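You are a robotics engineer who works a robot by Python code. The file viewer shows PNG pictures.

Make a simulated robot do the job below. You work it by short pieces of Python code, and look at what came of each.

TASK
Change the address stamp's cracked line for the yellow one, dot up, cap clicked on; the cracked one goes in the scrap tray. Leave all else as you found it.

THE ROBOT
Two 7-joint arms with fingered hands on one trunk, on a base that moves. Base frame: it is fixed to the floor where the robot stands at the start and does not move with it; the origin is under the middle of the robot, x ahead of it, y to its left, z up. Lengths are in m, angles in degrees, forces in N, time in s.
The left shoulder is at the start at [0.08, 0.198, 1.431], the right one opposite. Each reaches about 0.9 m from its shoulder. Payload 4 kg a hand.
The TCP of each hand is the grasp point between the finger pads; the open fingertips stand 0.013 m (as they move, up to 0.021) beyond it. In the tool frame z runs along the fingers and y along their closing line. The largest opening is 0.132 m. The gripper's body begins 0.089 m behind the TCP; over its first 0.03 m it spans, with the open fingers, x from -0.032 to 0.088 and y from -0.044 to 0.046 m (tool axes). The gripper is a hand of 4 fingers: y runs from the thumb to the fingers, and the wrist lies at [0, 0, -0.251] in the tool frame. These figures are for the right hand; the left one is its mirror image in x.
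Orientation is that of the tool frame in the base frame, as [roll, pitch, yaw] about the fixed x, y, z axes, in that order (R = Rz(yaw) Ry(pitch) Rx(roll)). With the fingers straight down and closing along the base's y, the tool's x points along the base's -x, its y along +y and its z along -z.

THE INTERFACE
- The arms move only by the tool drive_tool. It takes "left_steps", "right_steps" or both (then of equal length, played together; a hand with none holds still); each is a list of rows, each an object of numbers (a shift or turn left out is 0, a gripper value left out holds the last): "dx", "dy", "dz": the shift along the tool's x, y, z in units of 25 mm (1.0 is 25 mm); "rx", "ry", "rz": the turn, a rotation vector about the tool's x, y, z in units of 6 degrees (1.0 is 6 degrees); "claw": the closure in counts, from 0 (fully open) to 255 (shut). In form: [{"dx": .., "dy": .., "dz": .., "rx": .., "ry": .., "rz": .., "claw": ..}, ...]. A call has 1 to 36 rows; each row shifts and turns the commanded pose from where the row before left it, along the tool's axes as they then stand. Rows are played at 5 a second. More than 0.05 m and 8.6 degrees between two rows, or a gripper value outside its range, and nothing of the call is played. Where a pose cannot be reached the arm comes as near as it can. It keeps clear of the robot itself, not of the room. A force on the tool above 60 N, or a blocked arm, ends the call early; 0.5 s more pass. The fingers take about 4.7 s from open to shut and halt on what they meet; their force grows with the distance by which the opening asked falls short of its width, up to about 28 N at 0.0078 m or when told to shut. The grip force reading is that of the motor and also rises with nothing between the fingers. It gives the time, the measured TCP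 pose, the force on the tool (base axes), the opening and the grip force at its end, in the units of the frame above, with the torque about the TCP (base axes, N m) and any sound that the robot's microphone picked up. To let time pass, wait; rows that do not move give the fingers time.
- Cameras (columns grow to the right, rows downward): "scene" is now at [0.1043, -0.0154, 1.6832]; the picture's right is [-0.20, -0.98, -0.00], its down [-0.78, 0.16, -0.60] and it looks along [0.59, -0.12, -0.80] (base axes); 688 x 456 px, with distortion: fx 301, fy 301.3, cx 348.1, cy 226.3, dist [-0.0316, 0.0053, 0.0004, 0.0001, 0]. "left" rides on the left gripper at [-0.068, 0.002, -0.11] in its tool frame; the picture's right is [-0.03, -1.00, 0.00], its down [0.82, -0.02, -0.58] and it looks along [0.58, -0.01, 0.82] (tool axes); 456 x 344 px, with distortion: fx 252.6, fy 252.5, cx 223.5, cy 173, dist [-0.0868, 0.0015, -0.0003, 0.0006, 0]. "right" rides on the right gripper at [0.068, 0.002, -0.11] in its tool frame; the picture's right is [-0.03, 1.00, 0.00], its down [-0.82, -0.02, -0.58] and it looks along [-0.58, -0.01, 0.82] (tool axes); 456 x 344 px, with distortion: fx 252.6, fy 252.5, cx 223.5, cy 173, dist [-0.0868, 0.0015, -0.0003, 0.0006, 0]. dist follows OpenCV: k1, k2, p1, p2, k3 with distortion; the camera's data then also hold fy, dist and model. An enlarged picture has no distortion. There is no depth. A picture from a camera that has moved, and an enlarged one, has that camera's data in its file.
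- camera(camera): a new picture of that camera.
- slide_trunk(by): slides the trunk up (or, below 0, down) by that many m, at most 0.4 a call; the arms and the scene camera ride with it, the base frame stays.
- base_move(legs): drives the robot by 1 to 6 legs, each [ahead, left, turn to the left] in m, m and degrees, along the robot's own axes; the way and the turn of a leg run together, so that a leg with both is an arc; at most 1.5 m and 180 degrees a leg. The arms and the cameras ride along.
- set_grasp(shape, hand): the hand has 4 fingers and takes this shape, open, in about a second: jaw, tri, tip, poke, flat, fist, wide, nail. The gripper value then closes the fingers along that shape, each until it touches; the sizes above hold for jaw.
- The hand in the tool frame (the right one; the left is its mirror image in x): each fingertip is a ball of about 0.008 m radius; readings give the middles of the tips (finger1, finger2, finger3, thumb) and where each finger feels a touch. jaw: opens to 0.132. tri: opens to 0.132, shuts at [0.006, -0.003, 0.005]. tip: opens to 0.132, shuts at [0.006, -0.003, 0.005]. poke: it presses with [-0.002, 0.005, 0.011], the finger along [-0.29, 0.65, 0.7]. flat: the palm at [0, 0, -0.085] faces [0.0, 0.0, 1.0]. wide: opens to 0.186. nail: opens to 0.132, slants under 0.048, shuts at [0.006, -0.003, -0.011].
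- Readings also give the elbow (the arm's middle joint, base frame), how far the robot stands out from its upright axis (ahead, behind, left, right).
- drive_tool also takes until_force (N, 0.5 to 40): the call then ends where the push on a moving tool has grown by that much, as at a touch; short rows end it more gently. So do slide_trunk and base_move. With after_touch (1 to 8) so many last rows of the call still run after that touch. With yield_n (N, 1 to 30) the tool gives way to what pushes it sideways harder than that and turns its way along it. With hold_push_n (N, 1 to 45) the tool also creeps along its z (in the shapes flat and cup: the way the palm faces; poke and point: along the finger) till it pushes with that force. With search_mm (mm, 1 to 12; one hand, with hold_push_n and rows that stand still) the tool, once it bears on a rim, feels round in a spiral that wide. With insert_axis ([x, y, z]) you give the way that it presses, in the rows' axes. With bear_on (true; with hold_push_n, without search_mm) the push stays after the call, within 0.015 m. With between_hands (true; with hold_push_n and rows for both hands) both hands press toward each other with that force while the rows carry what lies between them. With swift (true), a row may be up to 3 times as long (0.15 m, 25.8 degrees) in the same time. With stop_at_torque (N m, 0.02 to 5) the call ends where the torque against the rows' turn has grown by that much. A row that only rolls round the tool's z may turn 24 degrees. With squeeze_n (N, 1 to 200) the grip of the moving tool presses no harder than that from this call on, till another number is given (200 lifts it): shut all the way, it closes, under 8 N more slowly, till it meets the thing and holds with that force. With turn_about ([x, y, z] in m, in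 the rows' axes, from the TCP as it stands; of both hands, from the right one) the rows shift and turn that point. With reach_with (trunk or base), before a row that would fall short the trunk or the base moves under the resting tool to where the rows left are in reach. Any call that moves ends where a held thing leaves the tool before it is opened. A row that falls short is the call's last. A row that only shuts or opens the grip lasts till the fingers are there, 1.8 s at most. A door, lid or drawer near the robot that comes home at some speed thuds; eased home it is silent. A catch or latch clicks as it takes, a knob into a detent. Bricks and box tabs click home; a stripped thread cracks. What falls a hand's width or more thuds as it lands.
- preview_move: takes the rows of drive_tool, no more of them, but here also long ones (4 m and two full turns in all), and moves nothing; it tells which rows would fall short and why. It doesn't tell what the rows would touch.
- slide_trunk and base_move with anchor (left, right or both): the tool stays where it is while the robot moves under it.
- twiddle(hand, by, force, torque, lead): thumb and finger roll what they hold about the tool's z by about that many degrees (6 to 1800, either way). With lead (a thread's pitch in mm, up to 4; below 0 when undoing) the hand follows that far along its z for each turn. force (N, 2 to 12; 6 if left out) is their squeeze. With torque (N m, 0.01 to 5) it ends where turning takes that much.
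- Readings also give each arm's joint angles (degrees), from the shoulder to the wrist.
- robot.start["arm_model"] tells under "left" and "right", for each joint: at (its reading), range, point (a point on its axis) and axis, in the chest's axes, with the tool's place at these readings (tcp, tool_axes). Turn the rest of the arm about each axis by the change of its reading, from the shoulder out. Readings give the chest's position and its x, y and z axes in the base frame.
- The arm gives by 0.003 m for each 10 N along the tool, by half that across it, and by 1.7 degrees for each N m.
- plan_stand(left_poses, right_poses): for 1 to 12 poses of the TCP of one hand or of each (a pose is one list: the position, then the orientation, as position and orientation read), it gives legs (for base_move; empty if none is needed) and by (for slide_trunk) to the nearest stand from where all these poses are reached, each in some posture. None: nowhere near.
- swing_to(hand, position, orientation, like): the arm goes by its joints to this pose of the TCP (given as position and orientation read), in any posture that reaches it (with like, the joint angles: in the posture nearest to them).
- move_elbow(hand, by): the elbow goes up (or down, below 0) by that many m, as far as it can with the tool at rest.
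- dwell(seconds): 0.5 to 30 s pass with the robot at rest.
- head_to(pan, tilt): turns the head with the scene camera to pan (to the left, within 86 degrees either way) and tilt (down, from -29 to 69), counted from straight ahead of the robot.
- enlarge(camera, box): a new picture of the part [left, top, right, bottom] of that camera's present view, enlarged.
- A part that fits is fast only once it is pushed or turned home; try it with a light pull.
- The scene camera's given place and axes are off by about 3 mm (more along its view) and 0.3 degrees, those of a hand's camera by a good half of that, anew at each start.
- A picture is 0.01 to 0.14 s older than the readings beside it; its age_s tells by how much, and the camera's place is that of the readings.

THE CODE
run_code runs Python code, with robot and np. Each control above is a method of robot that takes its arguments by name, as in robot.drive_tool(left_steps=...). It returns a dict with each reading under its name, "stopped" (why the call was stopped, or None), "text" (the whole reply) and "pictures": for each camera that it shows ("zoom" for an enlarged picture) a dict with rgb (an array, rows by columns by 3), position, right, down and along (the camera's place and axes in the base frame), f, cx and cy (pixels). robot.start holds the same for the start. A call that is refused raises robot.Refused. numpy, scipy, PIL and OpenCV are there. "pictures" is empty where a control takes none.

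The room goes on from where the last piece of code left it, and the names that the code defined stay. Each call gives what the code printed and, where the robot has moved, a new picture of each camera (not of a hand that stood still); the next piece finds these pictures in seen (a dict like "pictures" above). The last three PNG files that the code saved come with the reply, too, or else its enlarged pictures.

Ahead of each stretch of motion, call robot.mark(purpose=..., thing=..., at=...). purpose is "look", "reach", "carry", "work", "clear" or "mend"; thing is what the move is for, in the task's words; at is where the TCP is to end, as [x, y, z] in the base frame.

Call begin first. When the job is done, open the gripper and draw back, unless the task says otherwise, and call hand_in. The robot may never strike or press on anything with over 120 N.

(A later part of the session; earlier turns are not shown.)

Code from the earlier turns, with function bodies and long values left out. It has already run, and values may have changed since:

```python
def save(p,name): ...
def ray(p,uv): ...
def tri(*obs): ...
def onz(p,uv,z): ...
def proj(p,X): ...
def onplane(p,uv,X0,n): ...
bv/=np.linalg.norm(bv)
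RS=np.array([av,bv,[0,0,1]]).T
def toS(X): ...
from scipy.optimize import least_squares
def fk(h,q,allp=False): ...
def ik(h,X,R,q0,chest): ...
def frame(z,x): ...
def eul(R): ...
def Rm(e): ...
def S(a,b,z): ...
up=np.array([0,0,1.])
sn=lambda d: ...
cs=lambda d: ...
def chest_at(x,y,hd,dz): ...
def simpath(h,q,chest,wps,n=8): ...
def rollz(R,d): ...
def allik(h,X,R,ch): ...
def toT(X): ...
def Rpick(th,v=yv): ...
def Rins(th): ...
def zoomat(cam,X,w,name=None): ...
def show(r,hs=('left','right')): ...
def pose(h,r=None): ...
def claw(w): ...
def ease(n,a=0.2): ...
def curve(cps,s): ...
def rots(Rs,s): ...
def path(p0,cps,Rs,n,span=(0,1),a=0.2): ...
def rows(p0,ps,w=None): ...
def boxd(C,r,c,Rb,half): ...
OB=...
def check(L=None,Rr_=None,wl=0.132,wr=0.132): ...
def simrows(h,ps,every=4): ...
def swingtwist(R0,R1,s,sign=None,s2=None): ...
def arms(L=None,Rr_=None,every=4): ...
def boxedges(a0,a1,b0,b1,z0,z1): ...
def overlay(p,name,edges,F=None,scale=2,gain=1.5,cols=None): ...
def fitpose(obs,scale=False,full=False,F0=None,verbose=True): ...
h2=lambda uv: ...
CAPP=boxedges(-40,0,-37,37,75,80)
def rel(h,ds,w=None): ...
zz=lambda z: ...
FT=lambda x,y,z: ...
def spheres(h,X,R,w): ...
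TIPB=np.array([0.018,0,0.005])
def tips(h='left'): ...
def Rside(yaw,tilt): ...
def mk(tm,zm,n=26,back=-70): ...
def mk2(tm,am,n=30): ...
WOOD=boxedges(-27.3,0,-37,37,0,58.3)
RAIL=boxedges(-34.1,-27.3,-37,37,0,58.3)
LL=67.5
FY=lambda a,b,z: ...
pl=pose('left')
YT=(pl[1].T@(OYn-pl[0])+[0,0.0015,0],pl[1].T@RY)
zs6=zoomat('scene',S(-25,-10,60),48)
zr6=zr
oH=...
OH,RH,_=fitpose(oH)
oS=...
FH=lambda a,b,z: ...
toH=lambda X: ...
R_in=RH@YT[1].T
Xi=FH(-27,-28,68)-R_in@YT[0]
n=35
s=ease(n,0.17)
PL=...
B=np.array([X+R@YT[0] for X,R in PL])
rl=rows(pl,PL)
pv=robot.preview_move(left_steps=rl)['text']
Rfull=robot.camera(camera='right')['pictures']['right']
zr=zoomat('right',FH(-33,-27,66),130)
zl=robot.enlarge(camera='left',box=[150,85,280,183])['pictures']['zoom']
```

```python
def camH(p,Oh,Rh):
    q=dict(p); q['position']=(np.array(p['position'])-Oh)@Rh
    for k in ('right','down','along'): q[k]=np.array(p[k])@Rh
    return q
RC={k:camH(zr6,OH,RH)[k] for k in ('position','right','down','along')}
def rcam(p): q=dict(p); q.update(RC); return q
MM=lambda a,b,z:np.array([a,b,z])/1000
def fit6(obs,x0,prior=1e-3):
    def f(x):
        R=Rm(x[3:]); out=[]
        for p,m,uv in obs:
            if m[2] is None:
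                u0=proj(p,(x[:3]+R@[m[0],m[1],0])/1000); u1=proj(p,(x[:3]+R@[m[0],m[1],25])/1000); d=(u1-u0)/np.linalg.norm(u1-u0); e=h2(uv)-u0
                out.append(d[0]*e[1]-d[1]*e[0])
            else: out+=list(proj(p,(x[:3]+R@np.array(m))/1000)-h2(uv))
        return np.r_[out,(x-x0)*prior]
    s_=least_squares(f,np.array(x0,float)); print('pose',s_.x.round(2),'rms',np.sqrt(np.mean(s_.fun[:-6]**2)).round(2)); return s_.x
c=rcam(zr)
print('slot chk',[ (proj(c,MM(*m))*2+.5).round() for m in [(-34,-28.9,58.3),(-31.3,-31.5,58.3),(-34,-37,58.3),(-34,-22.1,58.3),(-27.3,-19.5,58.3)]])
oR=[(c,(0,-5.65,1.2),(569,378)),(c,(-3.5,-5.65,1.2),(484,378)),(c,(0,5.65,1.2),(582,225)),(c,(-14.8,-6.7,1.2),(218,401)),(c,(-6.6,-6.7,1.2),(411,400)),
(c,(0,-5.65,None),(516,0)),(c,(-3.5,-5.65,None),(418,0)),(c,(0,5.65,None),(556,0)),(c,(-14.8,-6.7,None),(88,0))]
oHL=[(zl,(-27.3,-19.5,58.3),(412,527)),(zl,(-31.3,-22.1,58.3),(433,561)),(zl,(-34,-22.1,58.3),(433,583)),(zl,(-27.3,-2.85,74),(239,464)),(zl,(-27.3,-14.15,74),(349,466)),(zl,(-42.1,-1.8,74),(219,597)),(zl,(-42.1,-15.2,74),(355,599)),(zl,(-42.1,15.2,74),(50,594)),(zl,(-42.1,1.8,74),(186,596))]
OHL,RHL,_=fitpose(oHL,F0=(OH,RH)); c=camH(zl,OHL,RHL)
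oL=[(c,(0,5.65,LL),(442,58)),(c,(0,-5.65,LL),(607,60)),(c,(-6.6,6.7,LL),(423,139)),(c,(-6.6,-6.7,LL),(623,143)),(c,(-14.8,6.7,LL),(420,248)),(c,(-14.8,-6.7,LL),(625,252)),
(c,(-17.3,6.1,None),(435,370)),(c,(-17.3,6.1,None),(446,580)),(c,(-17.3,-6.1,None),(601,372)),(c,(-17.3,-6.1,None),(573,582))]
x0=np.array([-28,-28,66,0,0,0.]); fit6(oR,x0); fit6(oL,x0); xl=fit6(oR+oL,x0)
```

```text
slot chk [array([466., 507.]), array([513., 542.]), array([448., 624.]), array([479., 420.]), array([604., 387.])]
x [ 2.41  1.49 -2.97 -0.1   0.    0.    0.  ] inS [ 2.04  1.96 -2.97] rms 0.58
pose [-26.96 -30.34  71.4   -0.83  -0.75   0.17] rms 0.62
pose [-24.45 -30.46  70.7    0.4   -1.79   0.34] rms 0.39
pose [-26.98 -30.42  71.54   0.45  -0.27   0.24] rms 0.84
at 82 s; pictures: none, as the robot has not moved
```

```python
def relH(h,ds,w=None):
    return rel(h,[RS.T@RH@np.array(d,float) for d in ds],w)
robot.mark(purpose='carry',thing='yellow line into its slot',at=list(map(float,pose('left')[0]+RH@MM(-.5,4.9,-33))))
st=robot.drive_tool(left_steps=relH('left',[(-.25,2.2,-2.5),(-.25,2.0,-4),(0,0.7,-4)])); show(st,('left',))
zr=robot.enlarge(camera='right',box=[125,82,255,180])['pictures']['zoom']
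zl=robot.enlarge(camera='left',box=[150,85,280,183])['pictures']['zoom']; overlay(zl,'c.png',[],gain=2)
def lineover(p,x,name):
    R=Rm(x[3:]); E=[((0,-5.65,1.2),(0,-5.65,40)),((-3.5,-5.65,1.2),(-3.5,-5.65,40)),((0,-5.65,1.2),(-3.5,-5.65,1.2)),((-14.8,-6.7,1.2),(-14.8,-6.7,40)),((-6.6,-6.7,1.2),(-6.6,-6.7,40)),((-6.6,-6.7,1.2),(-14.8,-6.7,1.2))]
    overlay(rcam(p),name,E,F=lambda a,b,z:(x[:3]+R@[a,b,z])/1000,gain=2)
lineover(zr,np.array([-27.55,-25.5,61,.3,-.4,.2]),'b.png')
```

```text
t 82.7 stopped None
left S [-55.1 -28.1 107.8] [0.6906, -0.1225, 0.9073] [179.1, 55.4, 167.3] F [-1.1, 0.0, -0.2] T [-0.02, 0.04, 0.03] w 0.0057 g 20.4 q [-59.6, -19.2, 45.4, 82.7, 115.5, 83.2, -66.2]
   left_fingertips: [[-0.0186, 0.0117, 0.0051], [0.0183, 0.0046, 0.0036], [0.0187, -0.0046, 0.0042], [-0.018, -0.0108, 0.0055]]
   left_touch: [[-0.0177, 0.0068, 0.0055], -, -, [-0.0179, -0.0065, 0.0048]]
   right_touch: [[0.0175, 0.0226, 0.004], [-0.0176, 0.023, 0.0053], [-0.0187, -0.0221, 0.0036], [0.018, -0.0226, 0.0033]]
   left joints allow a turn about the tool's z of: [120.0, -240.0]
at 83 s; pictures: scene, left, c.png, b.png
```

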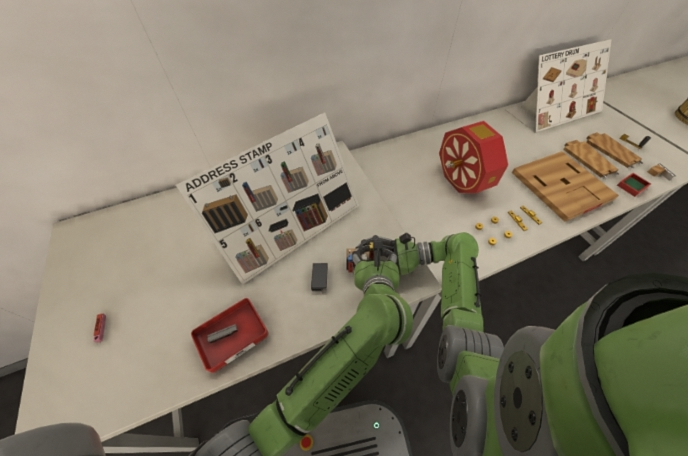

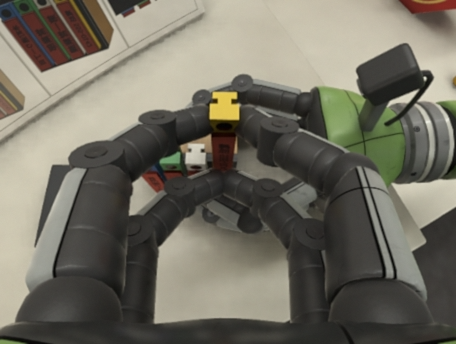

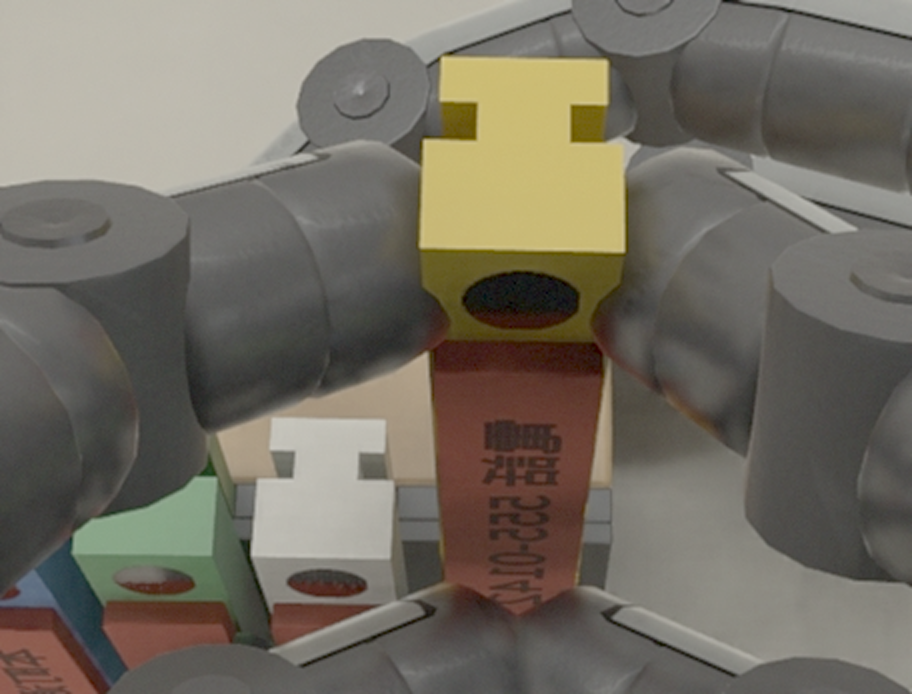

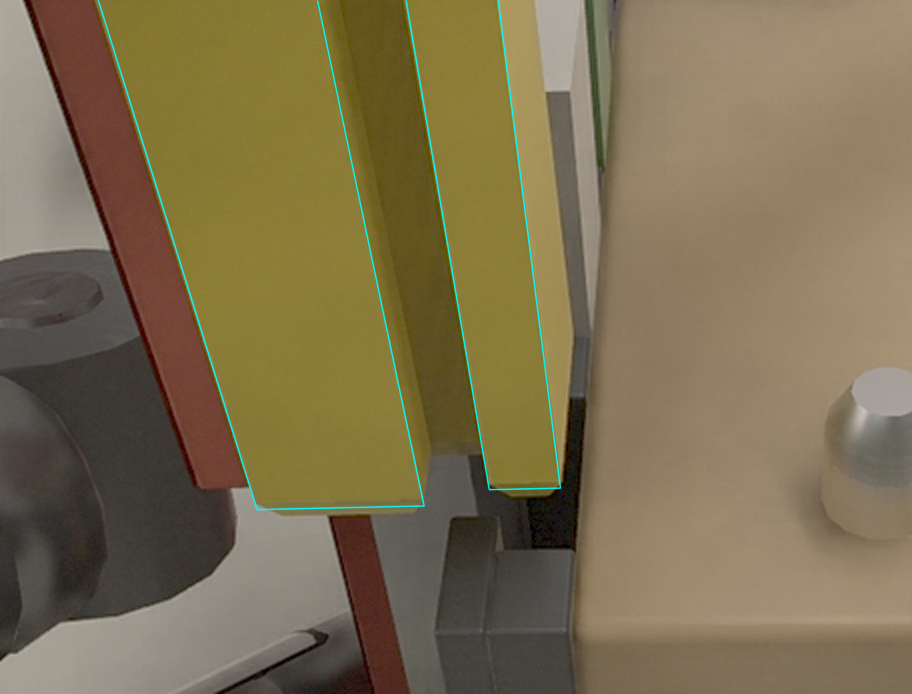

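```python
oHL=[(zl,(-27.3,-37,58.3),(613,489)),(zl,(-34,-37,58.3),(612,544)),(zl,(-31.3,-37,58.3),(612,521)),(zl,(-27.3,-2.85,74),(272,418)),(zl,(-27.3,-14.15,74),(386,420)),(zl,(-42.1,-1.8,74),(252,557)),(zl,(-42.1,-15.2,74),(391,560)),(zl,(-42.1,15.2,74),(74,554)),(zl,(-42.1,1.8,74),(214,556))]
OHL,RHL,_=fitpose(oHL,F0=(OH,RH)); c=camH(zl,OHL,RHL)
oL=[(c,m,uv) for _,m,uv in oL]; c=rcam(zr)
oR=[(c,(0,-5.65,1.2),(561,486)),(c,(-3.5,-5.65,1.2),(489,486)),(c,(0,5.65,1.2),(574,342)),(c,(-14.8,-6.7,1.2),(255,506)),(c,(-6.6,-6.7,1.2),(423,505)),(c,(-3.5,-5.65,None),(407,0)),(c,(0,5.65,None),(536,0)),(c,(-14.8,-6.7,None),(96,0))]
x0=np.array([-28,-25,61,0,0,0.]); fit6(oR,x0); fit6(oL,x0); xl=fit6(oR+oL,x0)
```

```text
x [ 3.36  3.1  -2.64  0.4   0.    0.    0.  ] inS [ 2.65  3.73 -2.64] rms 0.64
pose [-27.36 -26.21  61.67  -0.62  -0.62  -0.05] rms 0.45
pose [-25.25 -26.23  61.36   0.39  -1.79  -0.1 ] rms 0.39
pose [-27.38 -26.17  61.69   0.43  -0.32  -0.07] rms 0.64
at 83 s; pictures: none, as the robot has not moved
```

```python
robot.mark(purpose='work',thing='yellow line into its slot',at=list(map(float,pose('left')[0]+RH@MM(-.15,.55,-21))))
st=robot.drive_tool(left_steps=relH('left',[(-.15,.55,-1.8),(0,0,-1.6),(0,0,-1.6),(0,0,-2),(0,0,-3),(0,0,-4),(0,0,-4),(0,0,-3)]),until_force=4); show(st)
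Rfull=robot.camera(camera='right')['pictures']['right']; overlay(Rfull,'a.png',[],gain=1.8)
zr=robot.enlarge(camera='right',box=[125,100,255,198])['pictures']['zoom']; overlay(zr,'b.png',[],gain=2)
```

```text
t 84.8 stopped None
left S [-54.8 -28.6  87.7] [0.6908, -0.1231, 0.8872] [179.2, 55.4, 167.4] F [2.3, 0.4, 3.3] T [-0.04, 0.02, -0.03] w 0.0057 g 19.6 q [-59.6, -19.0, 43.1, 81.6, 115.9, 80.2, -63.0]
right S [-23.4  -5.7  31.5] [0.726, -0.1066, 0.831] [179.8, -77.0, 79.0] F [-2.0, 0.3, 0.4] T [0.08, -0.14, 0.01] w 0.0411 g 28.3 q [25.4, 0.3, 29.0, 49.7, 118.7, -126.1, 30.1]
   left_fingertips: [[-0.0186, 0.0117, 0.0051], [0.0183, 0.0046, 0.0036], [0.0187, -0.0046, 0.0042], [-0.018, -0.0108, 0.0055]]
   left_touch: [[-0.0186, 0.0086, 0.0055], -, [0.0243, -0.0245, -0.0044], [-0.0174, -0.0061, 0.0047]]
   right_fingertips: [[0.0173, 0.027, 0.0038], [-0.018, 0.026, 0.0041], [-0.0177, -0.0273, 0.0043], [0.0176, -0.0256, 0.0035]]
   right_touch: [[0.0183, 0.0233, 0.004], [-0.0175, 0.0235, 0.005], [-0.0186, -0.0219, 0.005], [0.0177, -0.0219, 0.0041]]
   left joints allow a turn about the tool's z of: [120.0, -240.0]
at 85 s; pictures: scene, left, a.png, b.png
```

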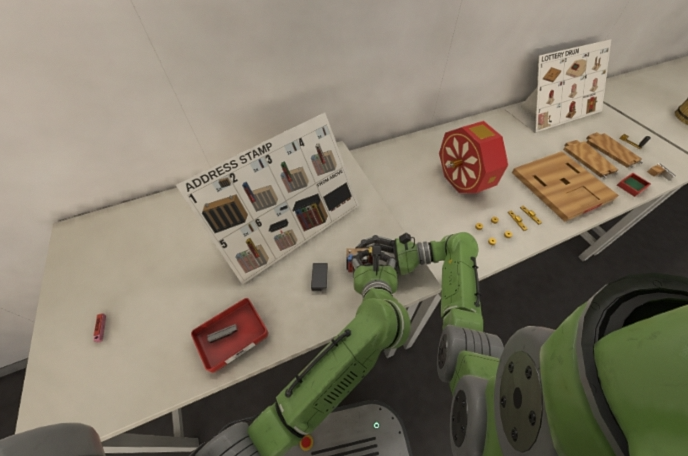

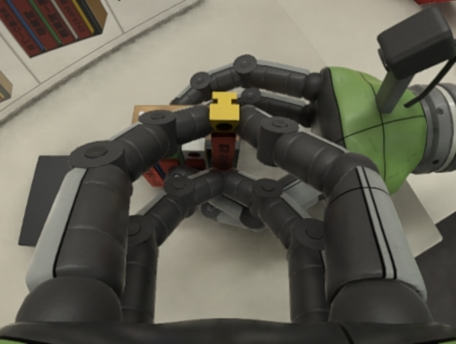

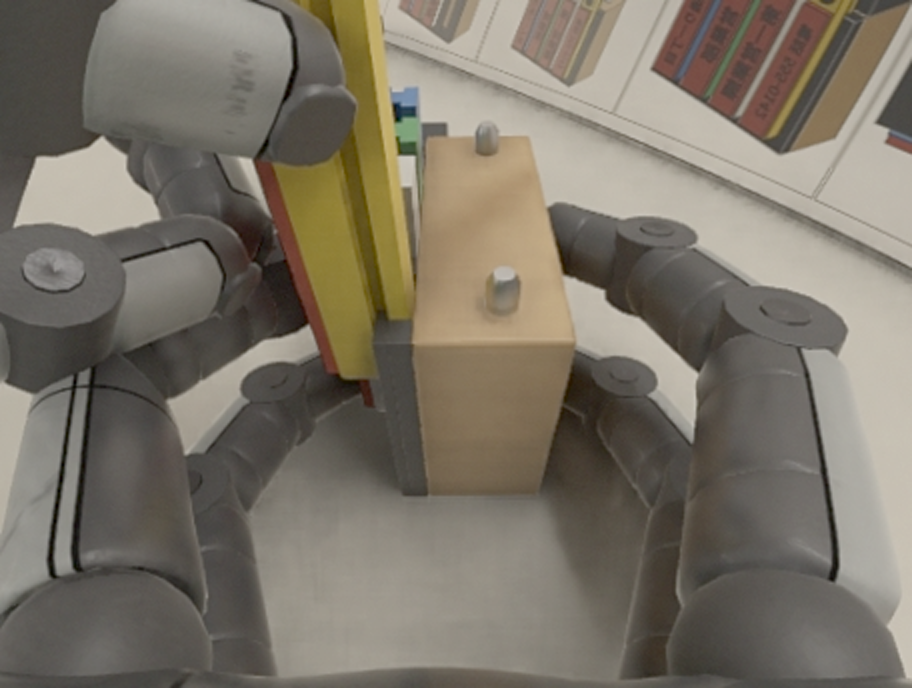

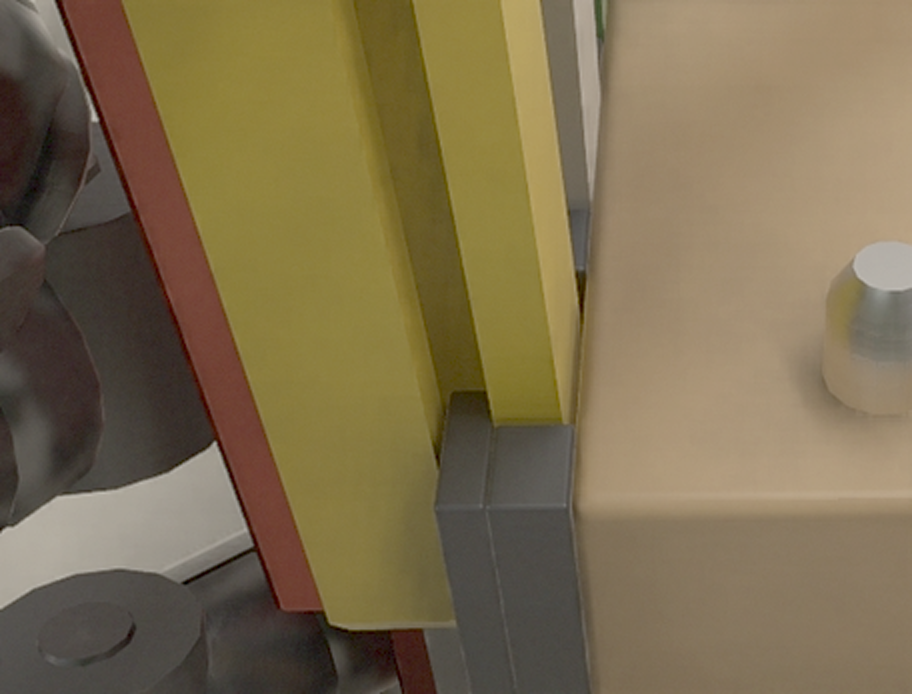

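```python
robot.mark(purpose='clear',thing='yellow line',at=list(map(float,pose('left')[0]+[0,0,0.002])))
st=robot.drive_tool(left_steps=relH('left',[(0,0,2)],0.022)+[{'claw':claw(0.022)}]*3,squeeze_n=200); show(st)
Rfull=robot.camera(camera='right')['pictures']['right']; overlay(Rfull,'a.png',[],gain=1.8)
```

```text
t 86.2 stopped None
left S [-54.3 -26.9  90.4] [0.6916, -0.1215, 0.8899] [179.0, 55.3, 167.2] F [1.1, 3.9, 2.5] T [0.0, 0.04, -0.03] w 0.0234 g 0.0 q [-59.4, -19.1, 43.3, 81.8, 116.0, 80.3, -63.4]
right S [-23.3  -7.1  32.1] [0.7258, -0.108, 0.8316] [179.5, -77.2, 79.5] F [-1.5, -4.3, 0.5] T [0.27, -0.21, 0.18] w 0.0408 g 28.0 q [25.6, 0.5, 28.9, 49.3, 119.1, -126.7, 30.2]
   left_mean force: [0.56, 1.77, 2.41]
   left_fingertips: [[-0.0176, 0.0183, 0.0047], [0.0182, 0.0183, 0.0054], [0.019, -0.0171, 0.004], [-0.0179, -0.0196, 0.005]]
   left_touch: [-, -, [0.0248, -0.03, -0.0019], -]
   right_mean force: [-0.4, -1.54, -0.09]
   right_fingertips: [[0.0173, 0.027, 0.0038], [-0.018, 0.026, 0.0041], [-0.0177, -0.0273, 0.0043], [0.0176, -0.0256, 0.0035]]
   right_touch: [[0.0173, 0.0233, 0.0043], [-0.0178, 0.0219, 0.005], [-0.0179, -0.021, 0.0034], [0.0182, -0.0221, 0.0041]]
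   left joints allow a turn about the tool's z of: [130.0, -240.0]
at 86 s; pictures: scene, left, a.png
```

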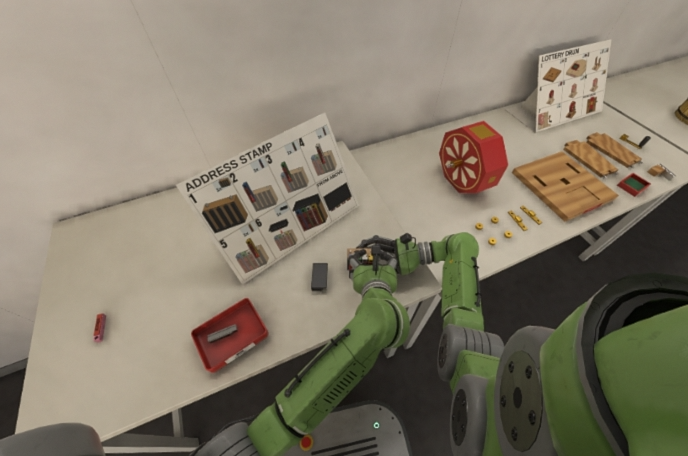

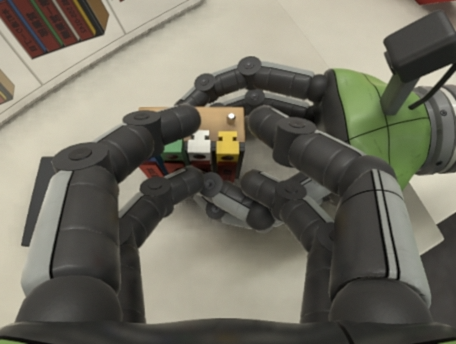

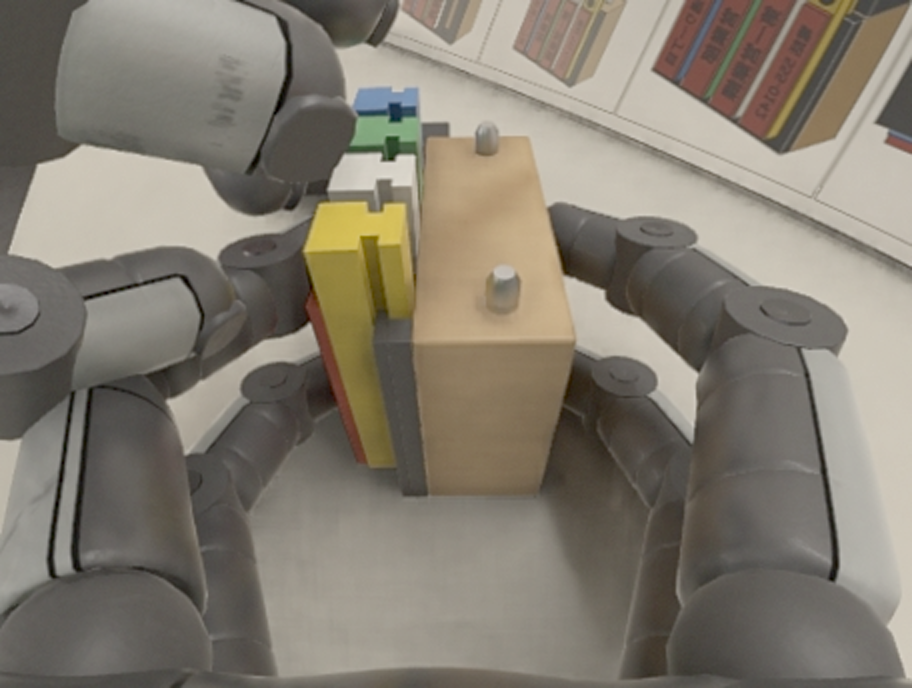

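```python
c=rcam(Rfull)
print('yellow top',onplane(c,h2((305,251)),MM(0,-32.2,0),np.array([0,1.,0]))*1000,'white top',onplane(c,h2((329,193)),MM(0,-15.2,0),np.array([0,1.,0]))*1000)
PIT=28
R_cp=frame(bv*sn(PIT)-up*cs(PIT),-up)
Gc=S(-59.5,116.3,11.8); Xe=Gc-R_cp@TIPB+[0,0,0.026]
pl=pose('left'); n=20
PL=path(pl,[pl[0]+RS@MM(0,5,45),S(-60,110,130),Xe+[0,0,0.03],Xe],[R_cp],n,span=(0.06,0.97))
wl=[0.022]*3+[0.090]*17; wsim=[0.022]*3+list(np.minimum(0.09,0.022+0.0056*np.arange(1,18)))
check(PL[1:],None,wsim[1:],0.04); arms(PL,None)
rl=rows(pl,PL,wl); pv=robot.preview_move(left_steps=rl)['text']; print(pv)
R_on=frame(RH[:,0]*sn(PIT)-up*cs(PIT),-up); Xon=FH(-12,0,69)-R_on@TIPB
check([(Xe-[0,0,.026],R_cp)],None,0.09,0.04); check([(Xon,R_on)],None,0.04,0.04); check([(Xon,R_on)],None,0.07,0.04); check([(Xon,R_on)],None,0.088,0.04)
```

```text
yellow top [-42.2517 -32.2     73.914 ] white top [-41.5899 -15.2     73.5228]
{'l_stamp': (25, 0), 'l_card': (49, 18), 'l_table': (30, 18), 'l_lines': (6, 0), 'l_cap': (14, 18), 'l_trN': (112, 18), 'l_trF': (125, 18), 'l_trR': (109, 18), 'l_trL': (251, 18), 'hands': (5, 0)}
0 [-59. -19.  44.  82. 116.  81. -64.]  [0.0, 0.0]
4 [-60. -17.  49.  80. 107.  98. -64.]  [0.0, 0.0]
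8 [-55. -12.  54.  73.  95. 121. -62.]  [0.0, 0.0]
12 [-47.  -6.  57.  62.  87. 140. -59.]  [0.0, 0.0]
16 [-40.   7.  48.  50.  88. 151. -47.]  [0.0, 0.0]
19 [-39.  10.  43.  50.  91. 150. -43.]  [0.0, 0.0]
arm gap (0.051, 0)
every row is in reach
left fingertips at the last pose, as now bent (base frame): [[0.701, 0.055, 0.851], [0.696, 0.023, 0.834], [0.731, 0.016, 0.835], [0.738, 0.047, 0.851]]
{'l_stamp': (38, 0), 'l_card': (37, 0), 'l_table': (4, 0), 'l_lines': (30, 0), 'l_cap': (8, 0), 'l_trN': (107, 0), 'l_trF': (123, 0), 'l_trR': (105, 0), 'l_trL': (249, 0), 'hands': (62, 0)}
{'l_stamp': (5, 0), 'l_card': (122, 0), 'l_table': (63, 0), 'l_lines': (3, 0), 'l_cap': (73, 0), 'l_trN': (246, 0), 'l_trF': (250, 0), 'l_trR': (243, 0), 'l_trL': (382, 0), 'hands': (14, 0)}
{'l_stamp': (5, 0), 'l_card': (113, 0), 'l_table': (63, 0), 'l_lines': (9, 0), 'l_cap': (62, 0), 'l_trN': (241, 0), 'l_trF': (244, 0), 'l_trR': (238, 0), 'l_trL': (376, 0), 'hands': (11, 0)}
{'l_stamp': (9, 0), 'l_card': (108, 0), 'l_table': (63, 0), 'l_lines': (15, 0), 'l_cap': (56, 0), 'l_trN': (238, 0), 'l_trF': (237, 0), 'l_trR': (234, 0), 'l_trL': (373, 0), 'hands': (8, 0)}
at 86 s; pictures: scene
```

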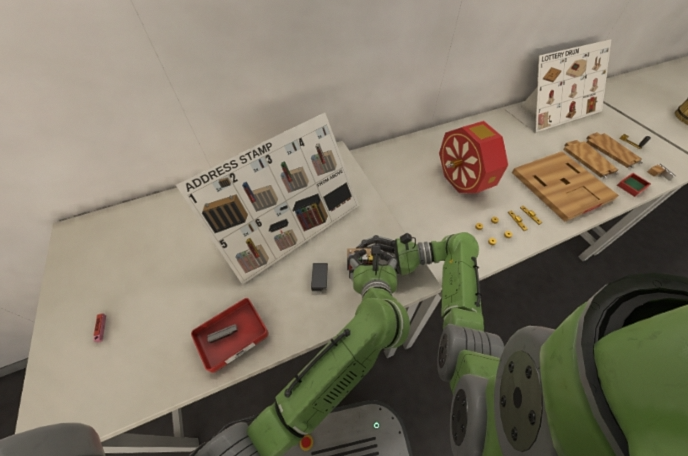

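```python
print([round(1000*min(boxd(*spheres('left',X,R,w),*OB[k]) for k in ('stamp','lines'))) for (X,R),w in zip(PL,wsim)])
robot.mark(purpose='reach',thing='cap',at=list(map(float,Gc-R_cp@TIPB)))
st=robot.drive_tool(left_steps=rl); show(st)
RCp=RS@Rm([0,0,90]); OCp=S(-59.5,128.3,-58.3)
FC=lambda a,b,z:OCp+RCp@np.array([a,b,z])/1000
zl=zoomat('left',FC(-20,0,75),190); overlay(zl,'a.png',CAPP,F=FC,gain=2)
```

```text
[5, 6, 11, 20, 27, 32, 35, 36, 36, 36, 36, 40, 47, 51, 53, 54, 53, 51, 49, 48]
t 90.7 stopped None
left S [-58.5 129.2  47.6] [0.7172, 0.0325, 0.8471] [180.0, 27.8, -101.0] F [-0.4, -0.2, 0.4] T [-0.01, -0.02, -0.01] w 0.0868 g 0.0 q [-38.5, 9.5, 42.8, 50.3, 91.4, 150.1, -42.9]
right S [-24.8  -7.5  32.7] [0.7243, -0.1081, 0.8322] [-179.6, -76.7, 78.5] F [0.7, -0.5, 0.6] T [0.01, -0.07, 0.0] w 0.0408 g 28.4 q [25.4, 0.0, 29.3, 50.0, 118.6, -126.2, 30.6]
   left_fingertips: [[-0.0179, 0.0535, 0.0044], [0.0184, 0.0521, 0.0051], [0.0181, -0.0523, 0.0055], [-0.0178, -0.0532, 0.0054]]
   right_fingertips: [[0.0173, 0.027, 0.0038], [-0.0175, 0.0274, 0.0055], [-0.0177, -0.0273, 0.0043], [0.0176, -0.0256, 0.0035]]
   right_touch: [[0.0176, 0.0234, 0.0041], [-0.0181, 0.0234, 0.0049], [-0.0175, -0.0213, 0.0042], [0.0183, -0.0224, 0.0042]]
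   left joints allow a turn about the tool's z of: [150.0, -230.0]
at 91 s; pictures: scene, left, a.png
```

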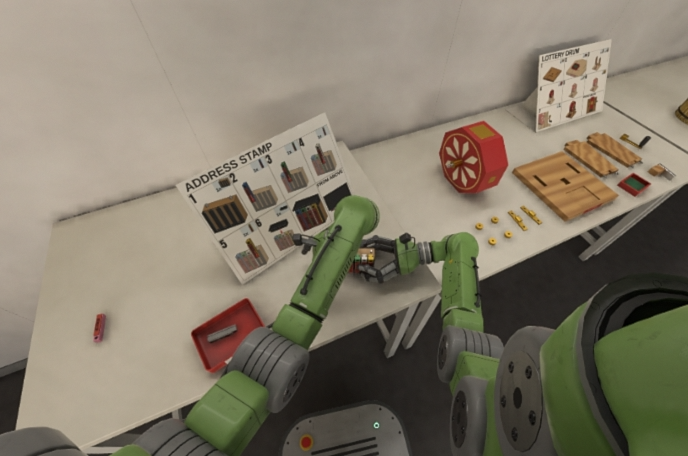

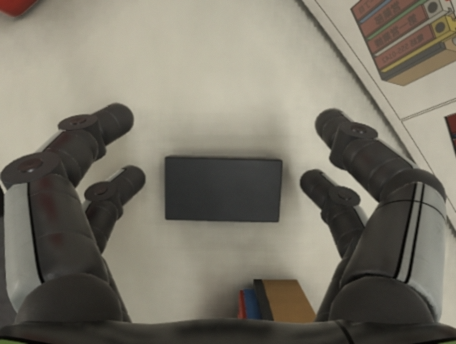

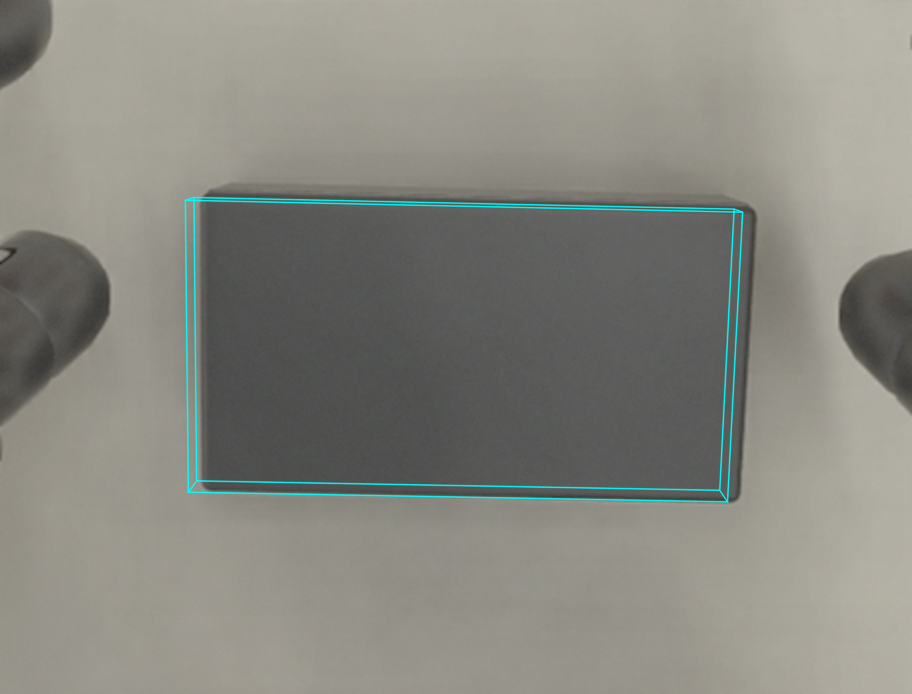

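```python
ob=[(zl,(0,37,80),(200,195)),(zl,(0,-37,80),(758,208)),(zl,(-40,-37,80),(740,503)),(zl,(-40,37,80),(202,491))]
OCn,RCn,_=fitpose(ob,F0=(OCp,RCp))
pl=pose('left'); tgt=OCn+RCn@MM(-11.5,1.5,70.3); d=RS.T@(tgt-(pl[0]+pl[1]@TIPB))*1000; print(d)
assert abs(d[0])<3 and abs(d[1])<4 and -27<d[2]<-20
fr=np.diff(np.r_[0,ease(5)]); fl=[.35,.4,.25,0,0]
rl=rel('left',[(d[0]*a,d[1]*a,d[2]*b) for a,b in zip(fl,fr)],[0.09,0.09,0.09,0.084,0.084])+[{'claw':claw(0.04)}]*2
st=robot.drive_tool(left_steps=rl); show(st,('left',))
zl=zoomat('left',FC(-20,0,75),190); overlay(zl,'a.png',[],gain=2)
```

```text
x [ 2.07  0.02  0.53 -0.2   0.    0.    0.  ] inS [ 0.41 -2.02  0.53] rms 0.76
[ -0.4797   1.6304 -22.2511]
t 94.1 stopped None
left S [-59.8 131.   27. ] [0.7163, 0.0345, 0.8265] [180.0, 27.7, -101.0] F [0.6, -0.4, 2.6] T [0.0, 0.08, 0.01] w 0.0508 g 0.0 q [-38.3, 10.9, 37.3, 52.2, 95.5, 145.4, -38.3]
   left_mean force: [0.27, -0.02, 0.75]
   left_fingertips: [[-0.018, 0.0275, 0.0052], [0.0179, 0.0419, 0.007], [0.0182, -0.0422, 0.0068], [-0.0176, -0.0282, 0.0046]]
   left_touch: [-, [0.0178, 0.0368, 0.0069], [0.0179, -0.0366, 0.007], -]
   right_mean force: [-0.05, -0.14, -0.3]
   right_touch: [[0.0179, 0.0235, 0.0036], [-0.0177, 0.0231, 0.006], [-0.0183, -0.0223, 0.0038], [0.0176, -0.0228, 0.0039]]
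   left joints allow a turn about the tool's z of: [160.0, -220.0]
at 94 s; pictures: scene, left, a.png
```

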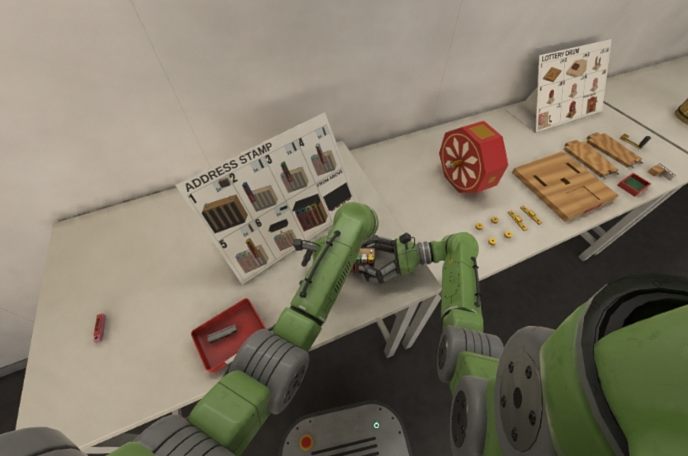

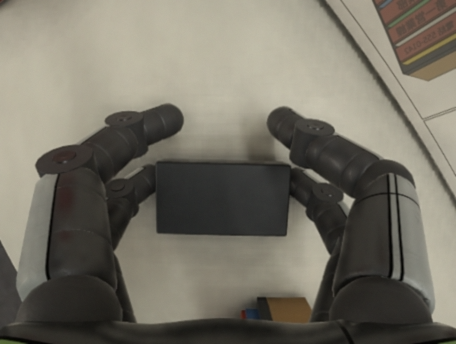

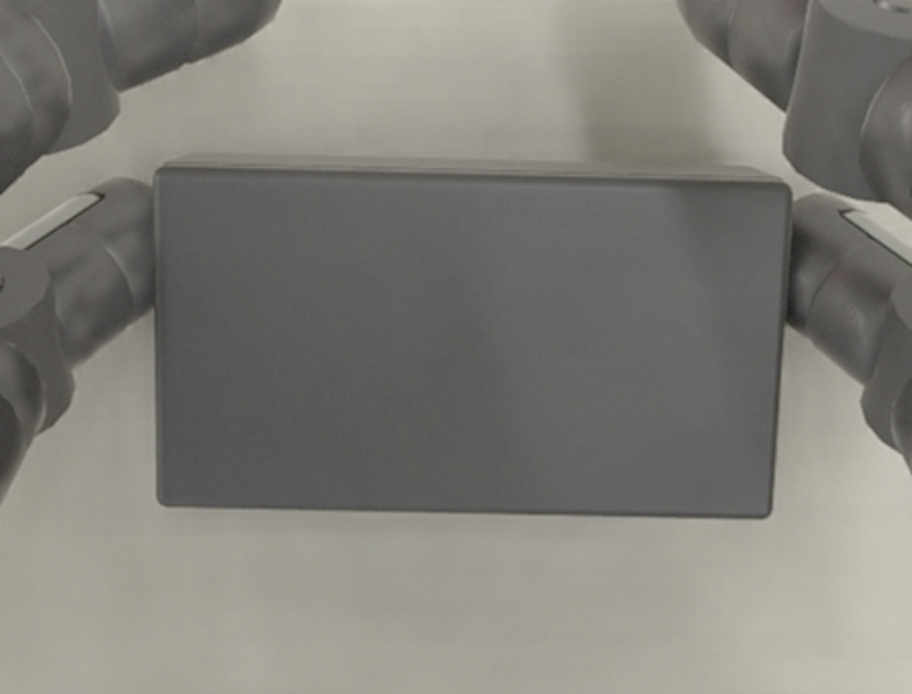

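```python
ob=[(zl,(0,37,80),(153,165)),(zl,(0,-37,80),(793,182)),(zl,(-40,-37,80),(772,519)),(zl,(-40,37,80),(157,506))]
OCn,RCn,_=fitpose(ob,F0=(OCp,RCp)); pl=pose('left')
CT=(pl[1].T@(OCn-pl[0]),pl[1].T@RCn)
R_on=RH@CT[1].T; Xon=OHL+RH@MM(0,-1,21)-R_on@CT[0]; print(toS(OHL),toS(Xon))
n=18
PL=path(pl,[pl[0]+[0,0,0.095],Xon+RS@MM(-12,50,28),Xon+[0,0,0.016],Xon],[R_on],n,span=(0.1,0.93))
OB.pop('cap',None); check(PL,None,0.07,0.04); arms(PL,None)
corn=np.array([MM(a,b,z) for a,z in ((0,58.3),(-27,58.3),(-40,75)) for b in (-37,-18,0,18,37)])
print([round(1000*min(boxd(X+(CT[0]+corn@CT[1].T)@R.T,np.zeros(15),*OB[k]) for k in ('stamp','lines'))) for X,R in PL])
rl=rows(pl,PL); pv=robot.preview_move(left_steps=rl)['text']; print(pv)
```

```text
x [ 1.64  0.53 -0.92 -0.27  0.    0.    0.  ] inS [ 0.83 -1.5  -0.92] rms 1.19
[ 0.2256  0.18   -0.7979] [  2.0637   0.9614 106.4259]
{'l_stamp': (28, 17), 'l_card': (45, 0), 'l_table': (8, 0), 'l_lines': (19, 17), 'l_trN': (113, 0), 'l_trF': (123, 0), 'l_trR': (110, 0), 'l_trL': (254, 0), 'hands': (24, 17)}
0 [-38.  11.  38.  52.  95. 146. -39.]  [0.0, 0.0]
4 [-40.   3.  52.  54.  91. 148. -55.]  [0.0, 0.0]
8 [-42.  -4.  59.  61.  99. 138. -76.]  [0.0, 0.0]
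12 [-43.  -2.  55.  65. 118. 122. -91.]  [0.0, 0.0]
16 [-43.   0.  51.  64. 130. 111. -98.]  [0.0, 0.0]
17 [-43.   0.  50.  64. 130. 111. -98.]  [0.0, 0.0]
arm gap (0.162, 0)
[52, 52, 51, 47, 41, 39, 37, 34, 29, 27, 28, 28, 28, 25, 20, 12, 6, 4]
every row is in reach
left fingertips at the last pose, as now bent (base frame): [[0.775, -0.081, 0.909], [0.747, -0.062, 0.89], [0.731, -0.143, 0.89], [0.764, -0.136, 0.909]]
at 96 s; pictures: scene
```

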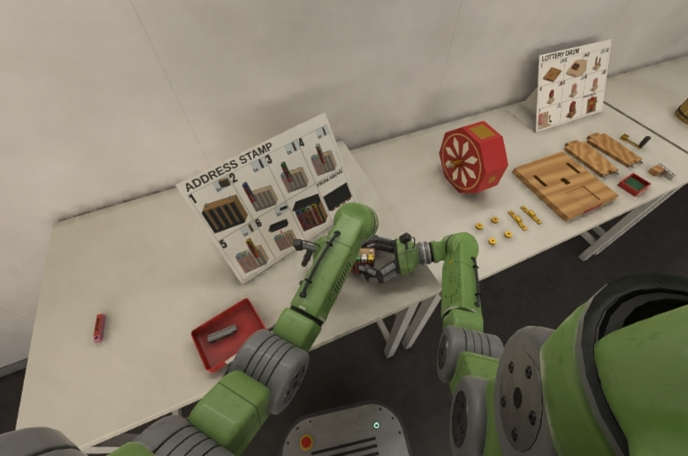

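```python
robot.mark(purpose='carry',thing='cap',at=list(map(float,Xon-[0,0,0.012])))
st=robot.drive_tool(left_steps=rl); show(st,('left',))
zr=robot.enlarge(camera='right',box=[100,10,340,191])['pictures']['zoom']; overlay(zr,'a.png',[],gain=2.2)
zl=robot.enlarge(camera='left',box=[135,130,311,263])['pictures']['zoom']; overlay(zl,'b.png',[],gain=2)
zs=zoomat('scene',FH(-20,0,75),48); overlay(zs,'c.png',[],gain=2)
```

```text
t 100.6 stopped None
left S [  2.3   0.7 105.1] [0.7524, -0.1052, 0.9046] [180.0, 27.9, 168.2] F [-0.5, 0.0, -0.9] T [0.02, 0.0, -0.02] w 0.0508 g 0.1 q [-43.1, 0.1, 49.8, 65.0, 130.3, 110.0, -97.5]
   left_fingertips: [[-0.018, 0.0275, 0.0052], [0.0193, 0.0415, 0.0078], [0.0182, -0.0422, 0.0068], [-0.0176, -0.0282, 0.0046]]
   left_touch: [-, [0.0179, 0.0383, 0.0067], [0.0184, -0.0371, 0.0067], -]
   right_touch: [[0.0179, 0.0232, 0.0048], [-0.0181, 0.0231, 0.0052], [-0.0179, -0.0222, 0.0044], [0.018, -0.0223, 0.0041]]
   left joints allow a turn about the tool's z of: [80.0, -270.0]
at 102 s; pictures: scene, left, a.png, b.png, c.png
```

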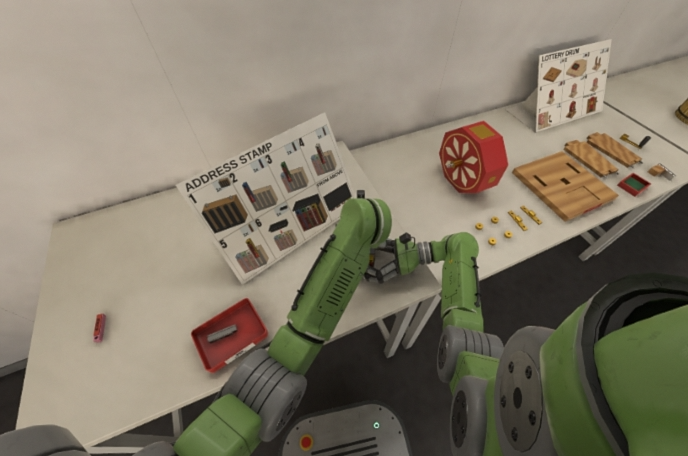

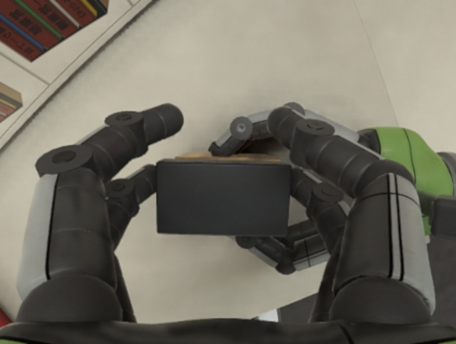

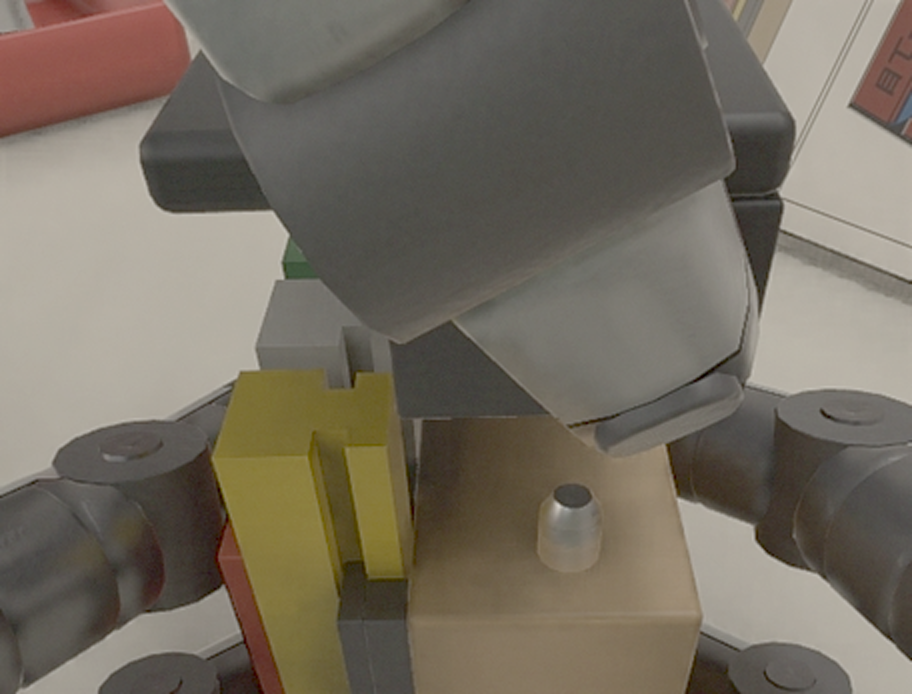

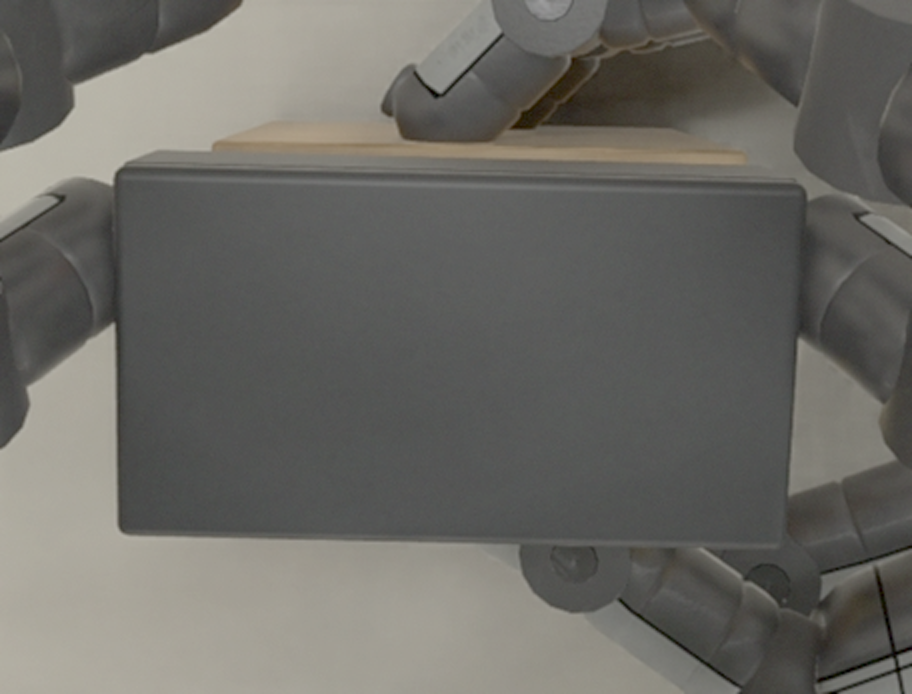

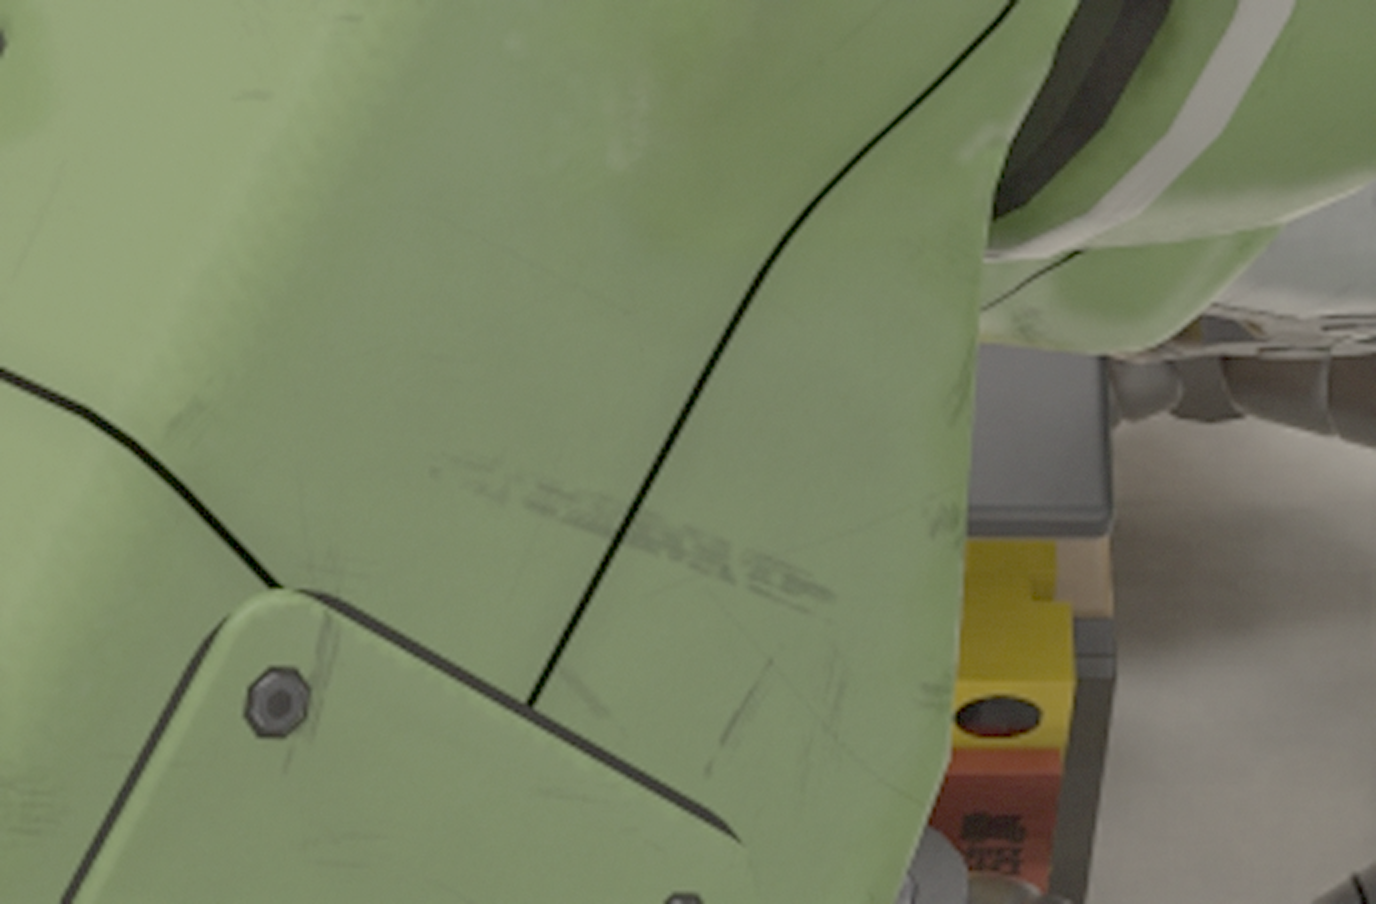

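```python
c=rcam(zr); print([(proj(c,MM(*m))*2+.5).round() for m in [(0,-37,58.3),(-27.3,-37,58.3),(-34,-37,58.3),(-12,-28,66.3)]])
oHL=[(zl,(0,37,58.3),(211,147)),(zl,(0,-37,58.3),(746,159)),(zl,(0,37,0),(277,121)),(zl,(0,-37,0),(678,129))]
OHL,RHL,_=fitpose(oHL,F0=(OH,RH)); cl=camH(zl,OHL,RHL)
oL=[(cl,(12,37,21.7),(114,167)),(cl,(12,-37,21.7),(807,184)),(cl,(-28,-37,21.7),(784,549)),(cl,(-28,37,21.7),(118,534)),(cl,(12,37,0),(156,150))]
oHR=[(zr,(0,-37,58.3),(702,616)),(zr,(-27.3,-37,58.3),(408,619)),(zr,(-34,-37,58.3),(338,620)),(zr,(-34,-28.9,58.3),(343,562))]
zr7=robot.enlarge(camera='right',box=[150,150,330,286])['pictures']['zoom']; overlay(rcam(zr7),'a.png',WOOD+RAIL,F=MM,gain=2)
oR=[(c,(-28,-37,21.7),(136,142)),(c,(-28,-37,16.7),(158,213)),(c,(12,-37,21.7),(799,121)),(c,(12,-37,16.7),(785,197)),(c,(-14.8,-37,0),(399,417))]
x0=np.array([-12,0,79,0,0,0.]); fit6(oR,x0); fit6(oL,x0); xc=fit6(oR+oL,x0)
for p,m,uv in oR+oL: print(m,uv,(proj(p,(xc[:3]+Rm(xc[3:])@np.array(m))/1000)*2+.5).round())
```

```text
[array([699., 614.]), array([404., 617.]), array([332., 618.]), array([567., 485.])]
x [ 2.28  0.69 -3.48  0.31  0.    0.    0.  ] inS [ 2.09  1.14 -3.48] rms 1.87
pose [-8.41  2.1  82.01  5.19 -2.5  -5.73] rms 1.8
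pose [-11.98   3.67  77.98   0.54  -0.21  -0.4 ] rms 1.12
pose [-11.76   3.56  78.75   1.48  -0.5   -0.54] rms 2.28
(-28, -37, 21.7) (136, 142) [143. 137.]
(-28, -37, 16.7) (158, 213) [167. 217.]
(12, -37, 21.7) (799, 121) [797. 115.]
(12, -37, 16.7) (785, 197) [778. 199.]
(-14.8, -37, 0) (399, 417) [391. 420.]
(12, 37, 21.7) (114, 167) [114. 167.]
(12, -37, 21.7) (807, 184) [814. 187.]
(-28, -37, 21.7) (784, 549) [789. 545.]
(-28, 37, 21.7) (118, 534) [116. 534.]
(12, 37, 0) (156, 150) [155. 151.]
at 104 s; pictures: a.png
```

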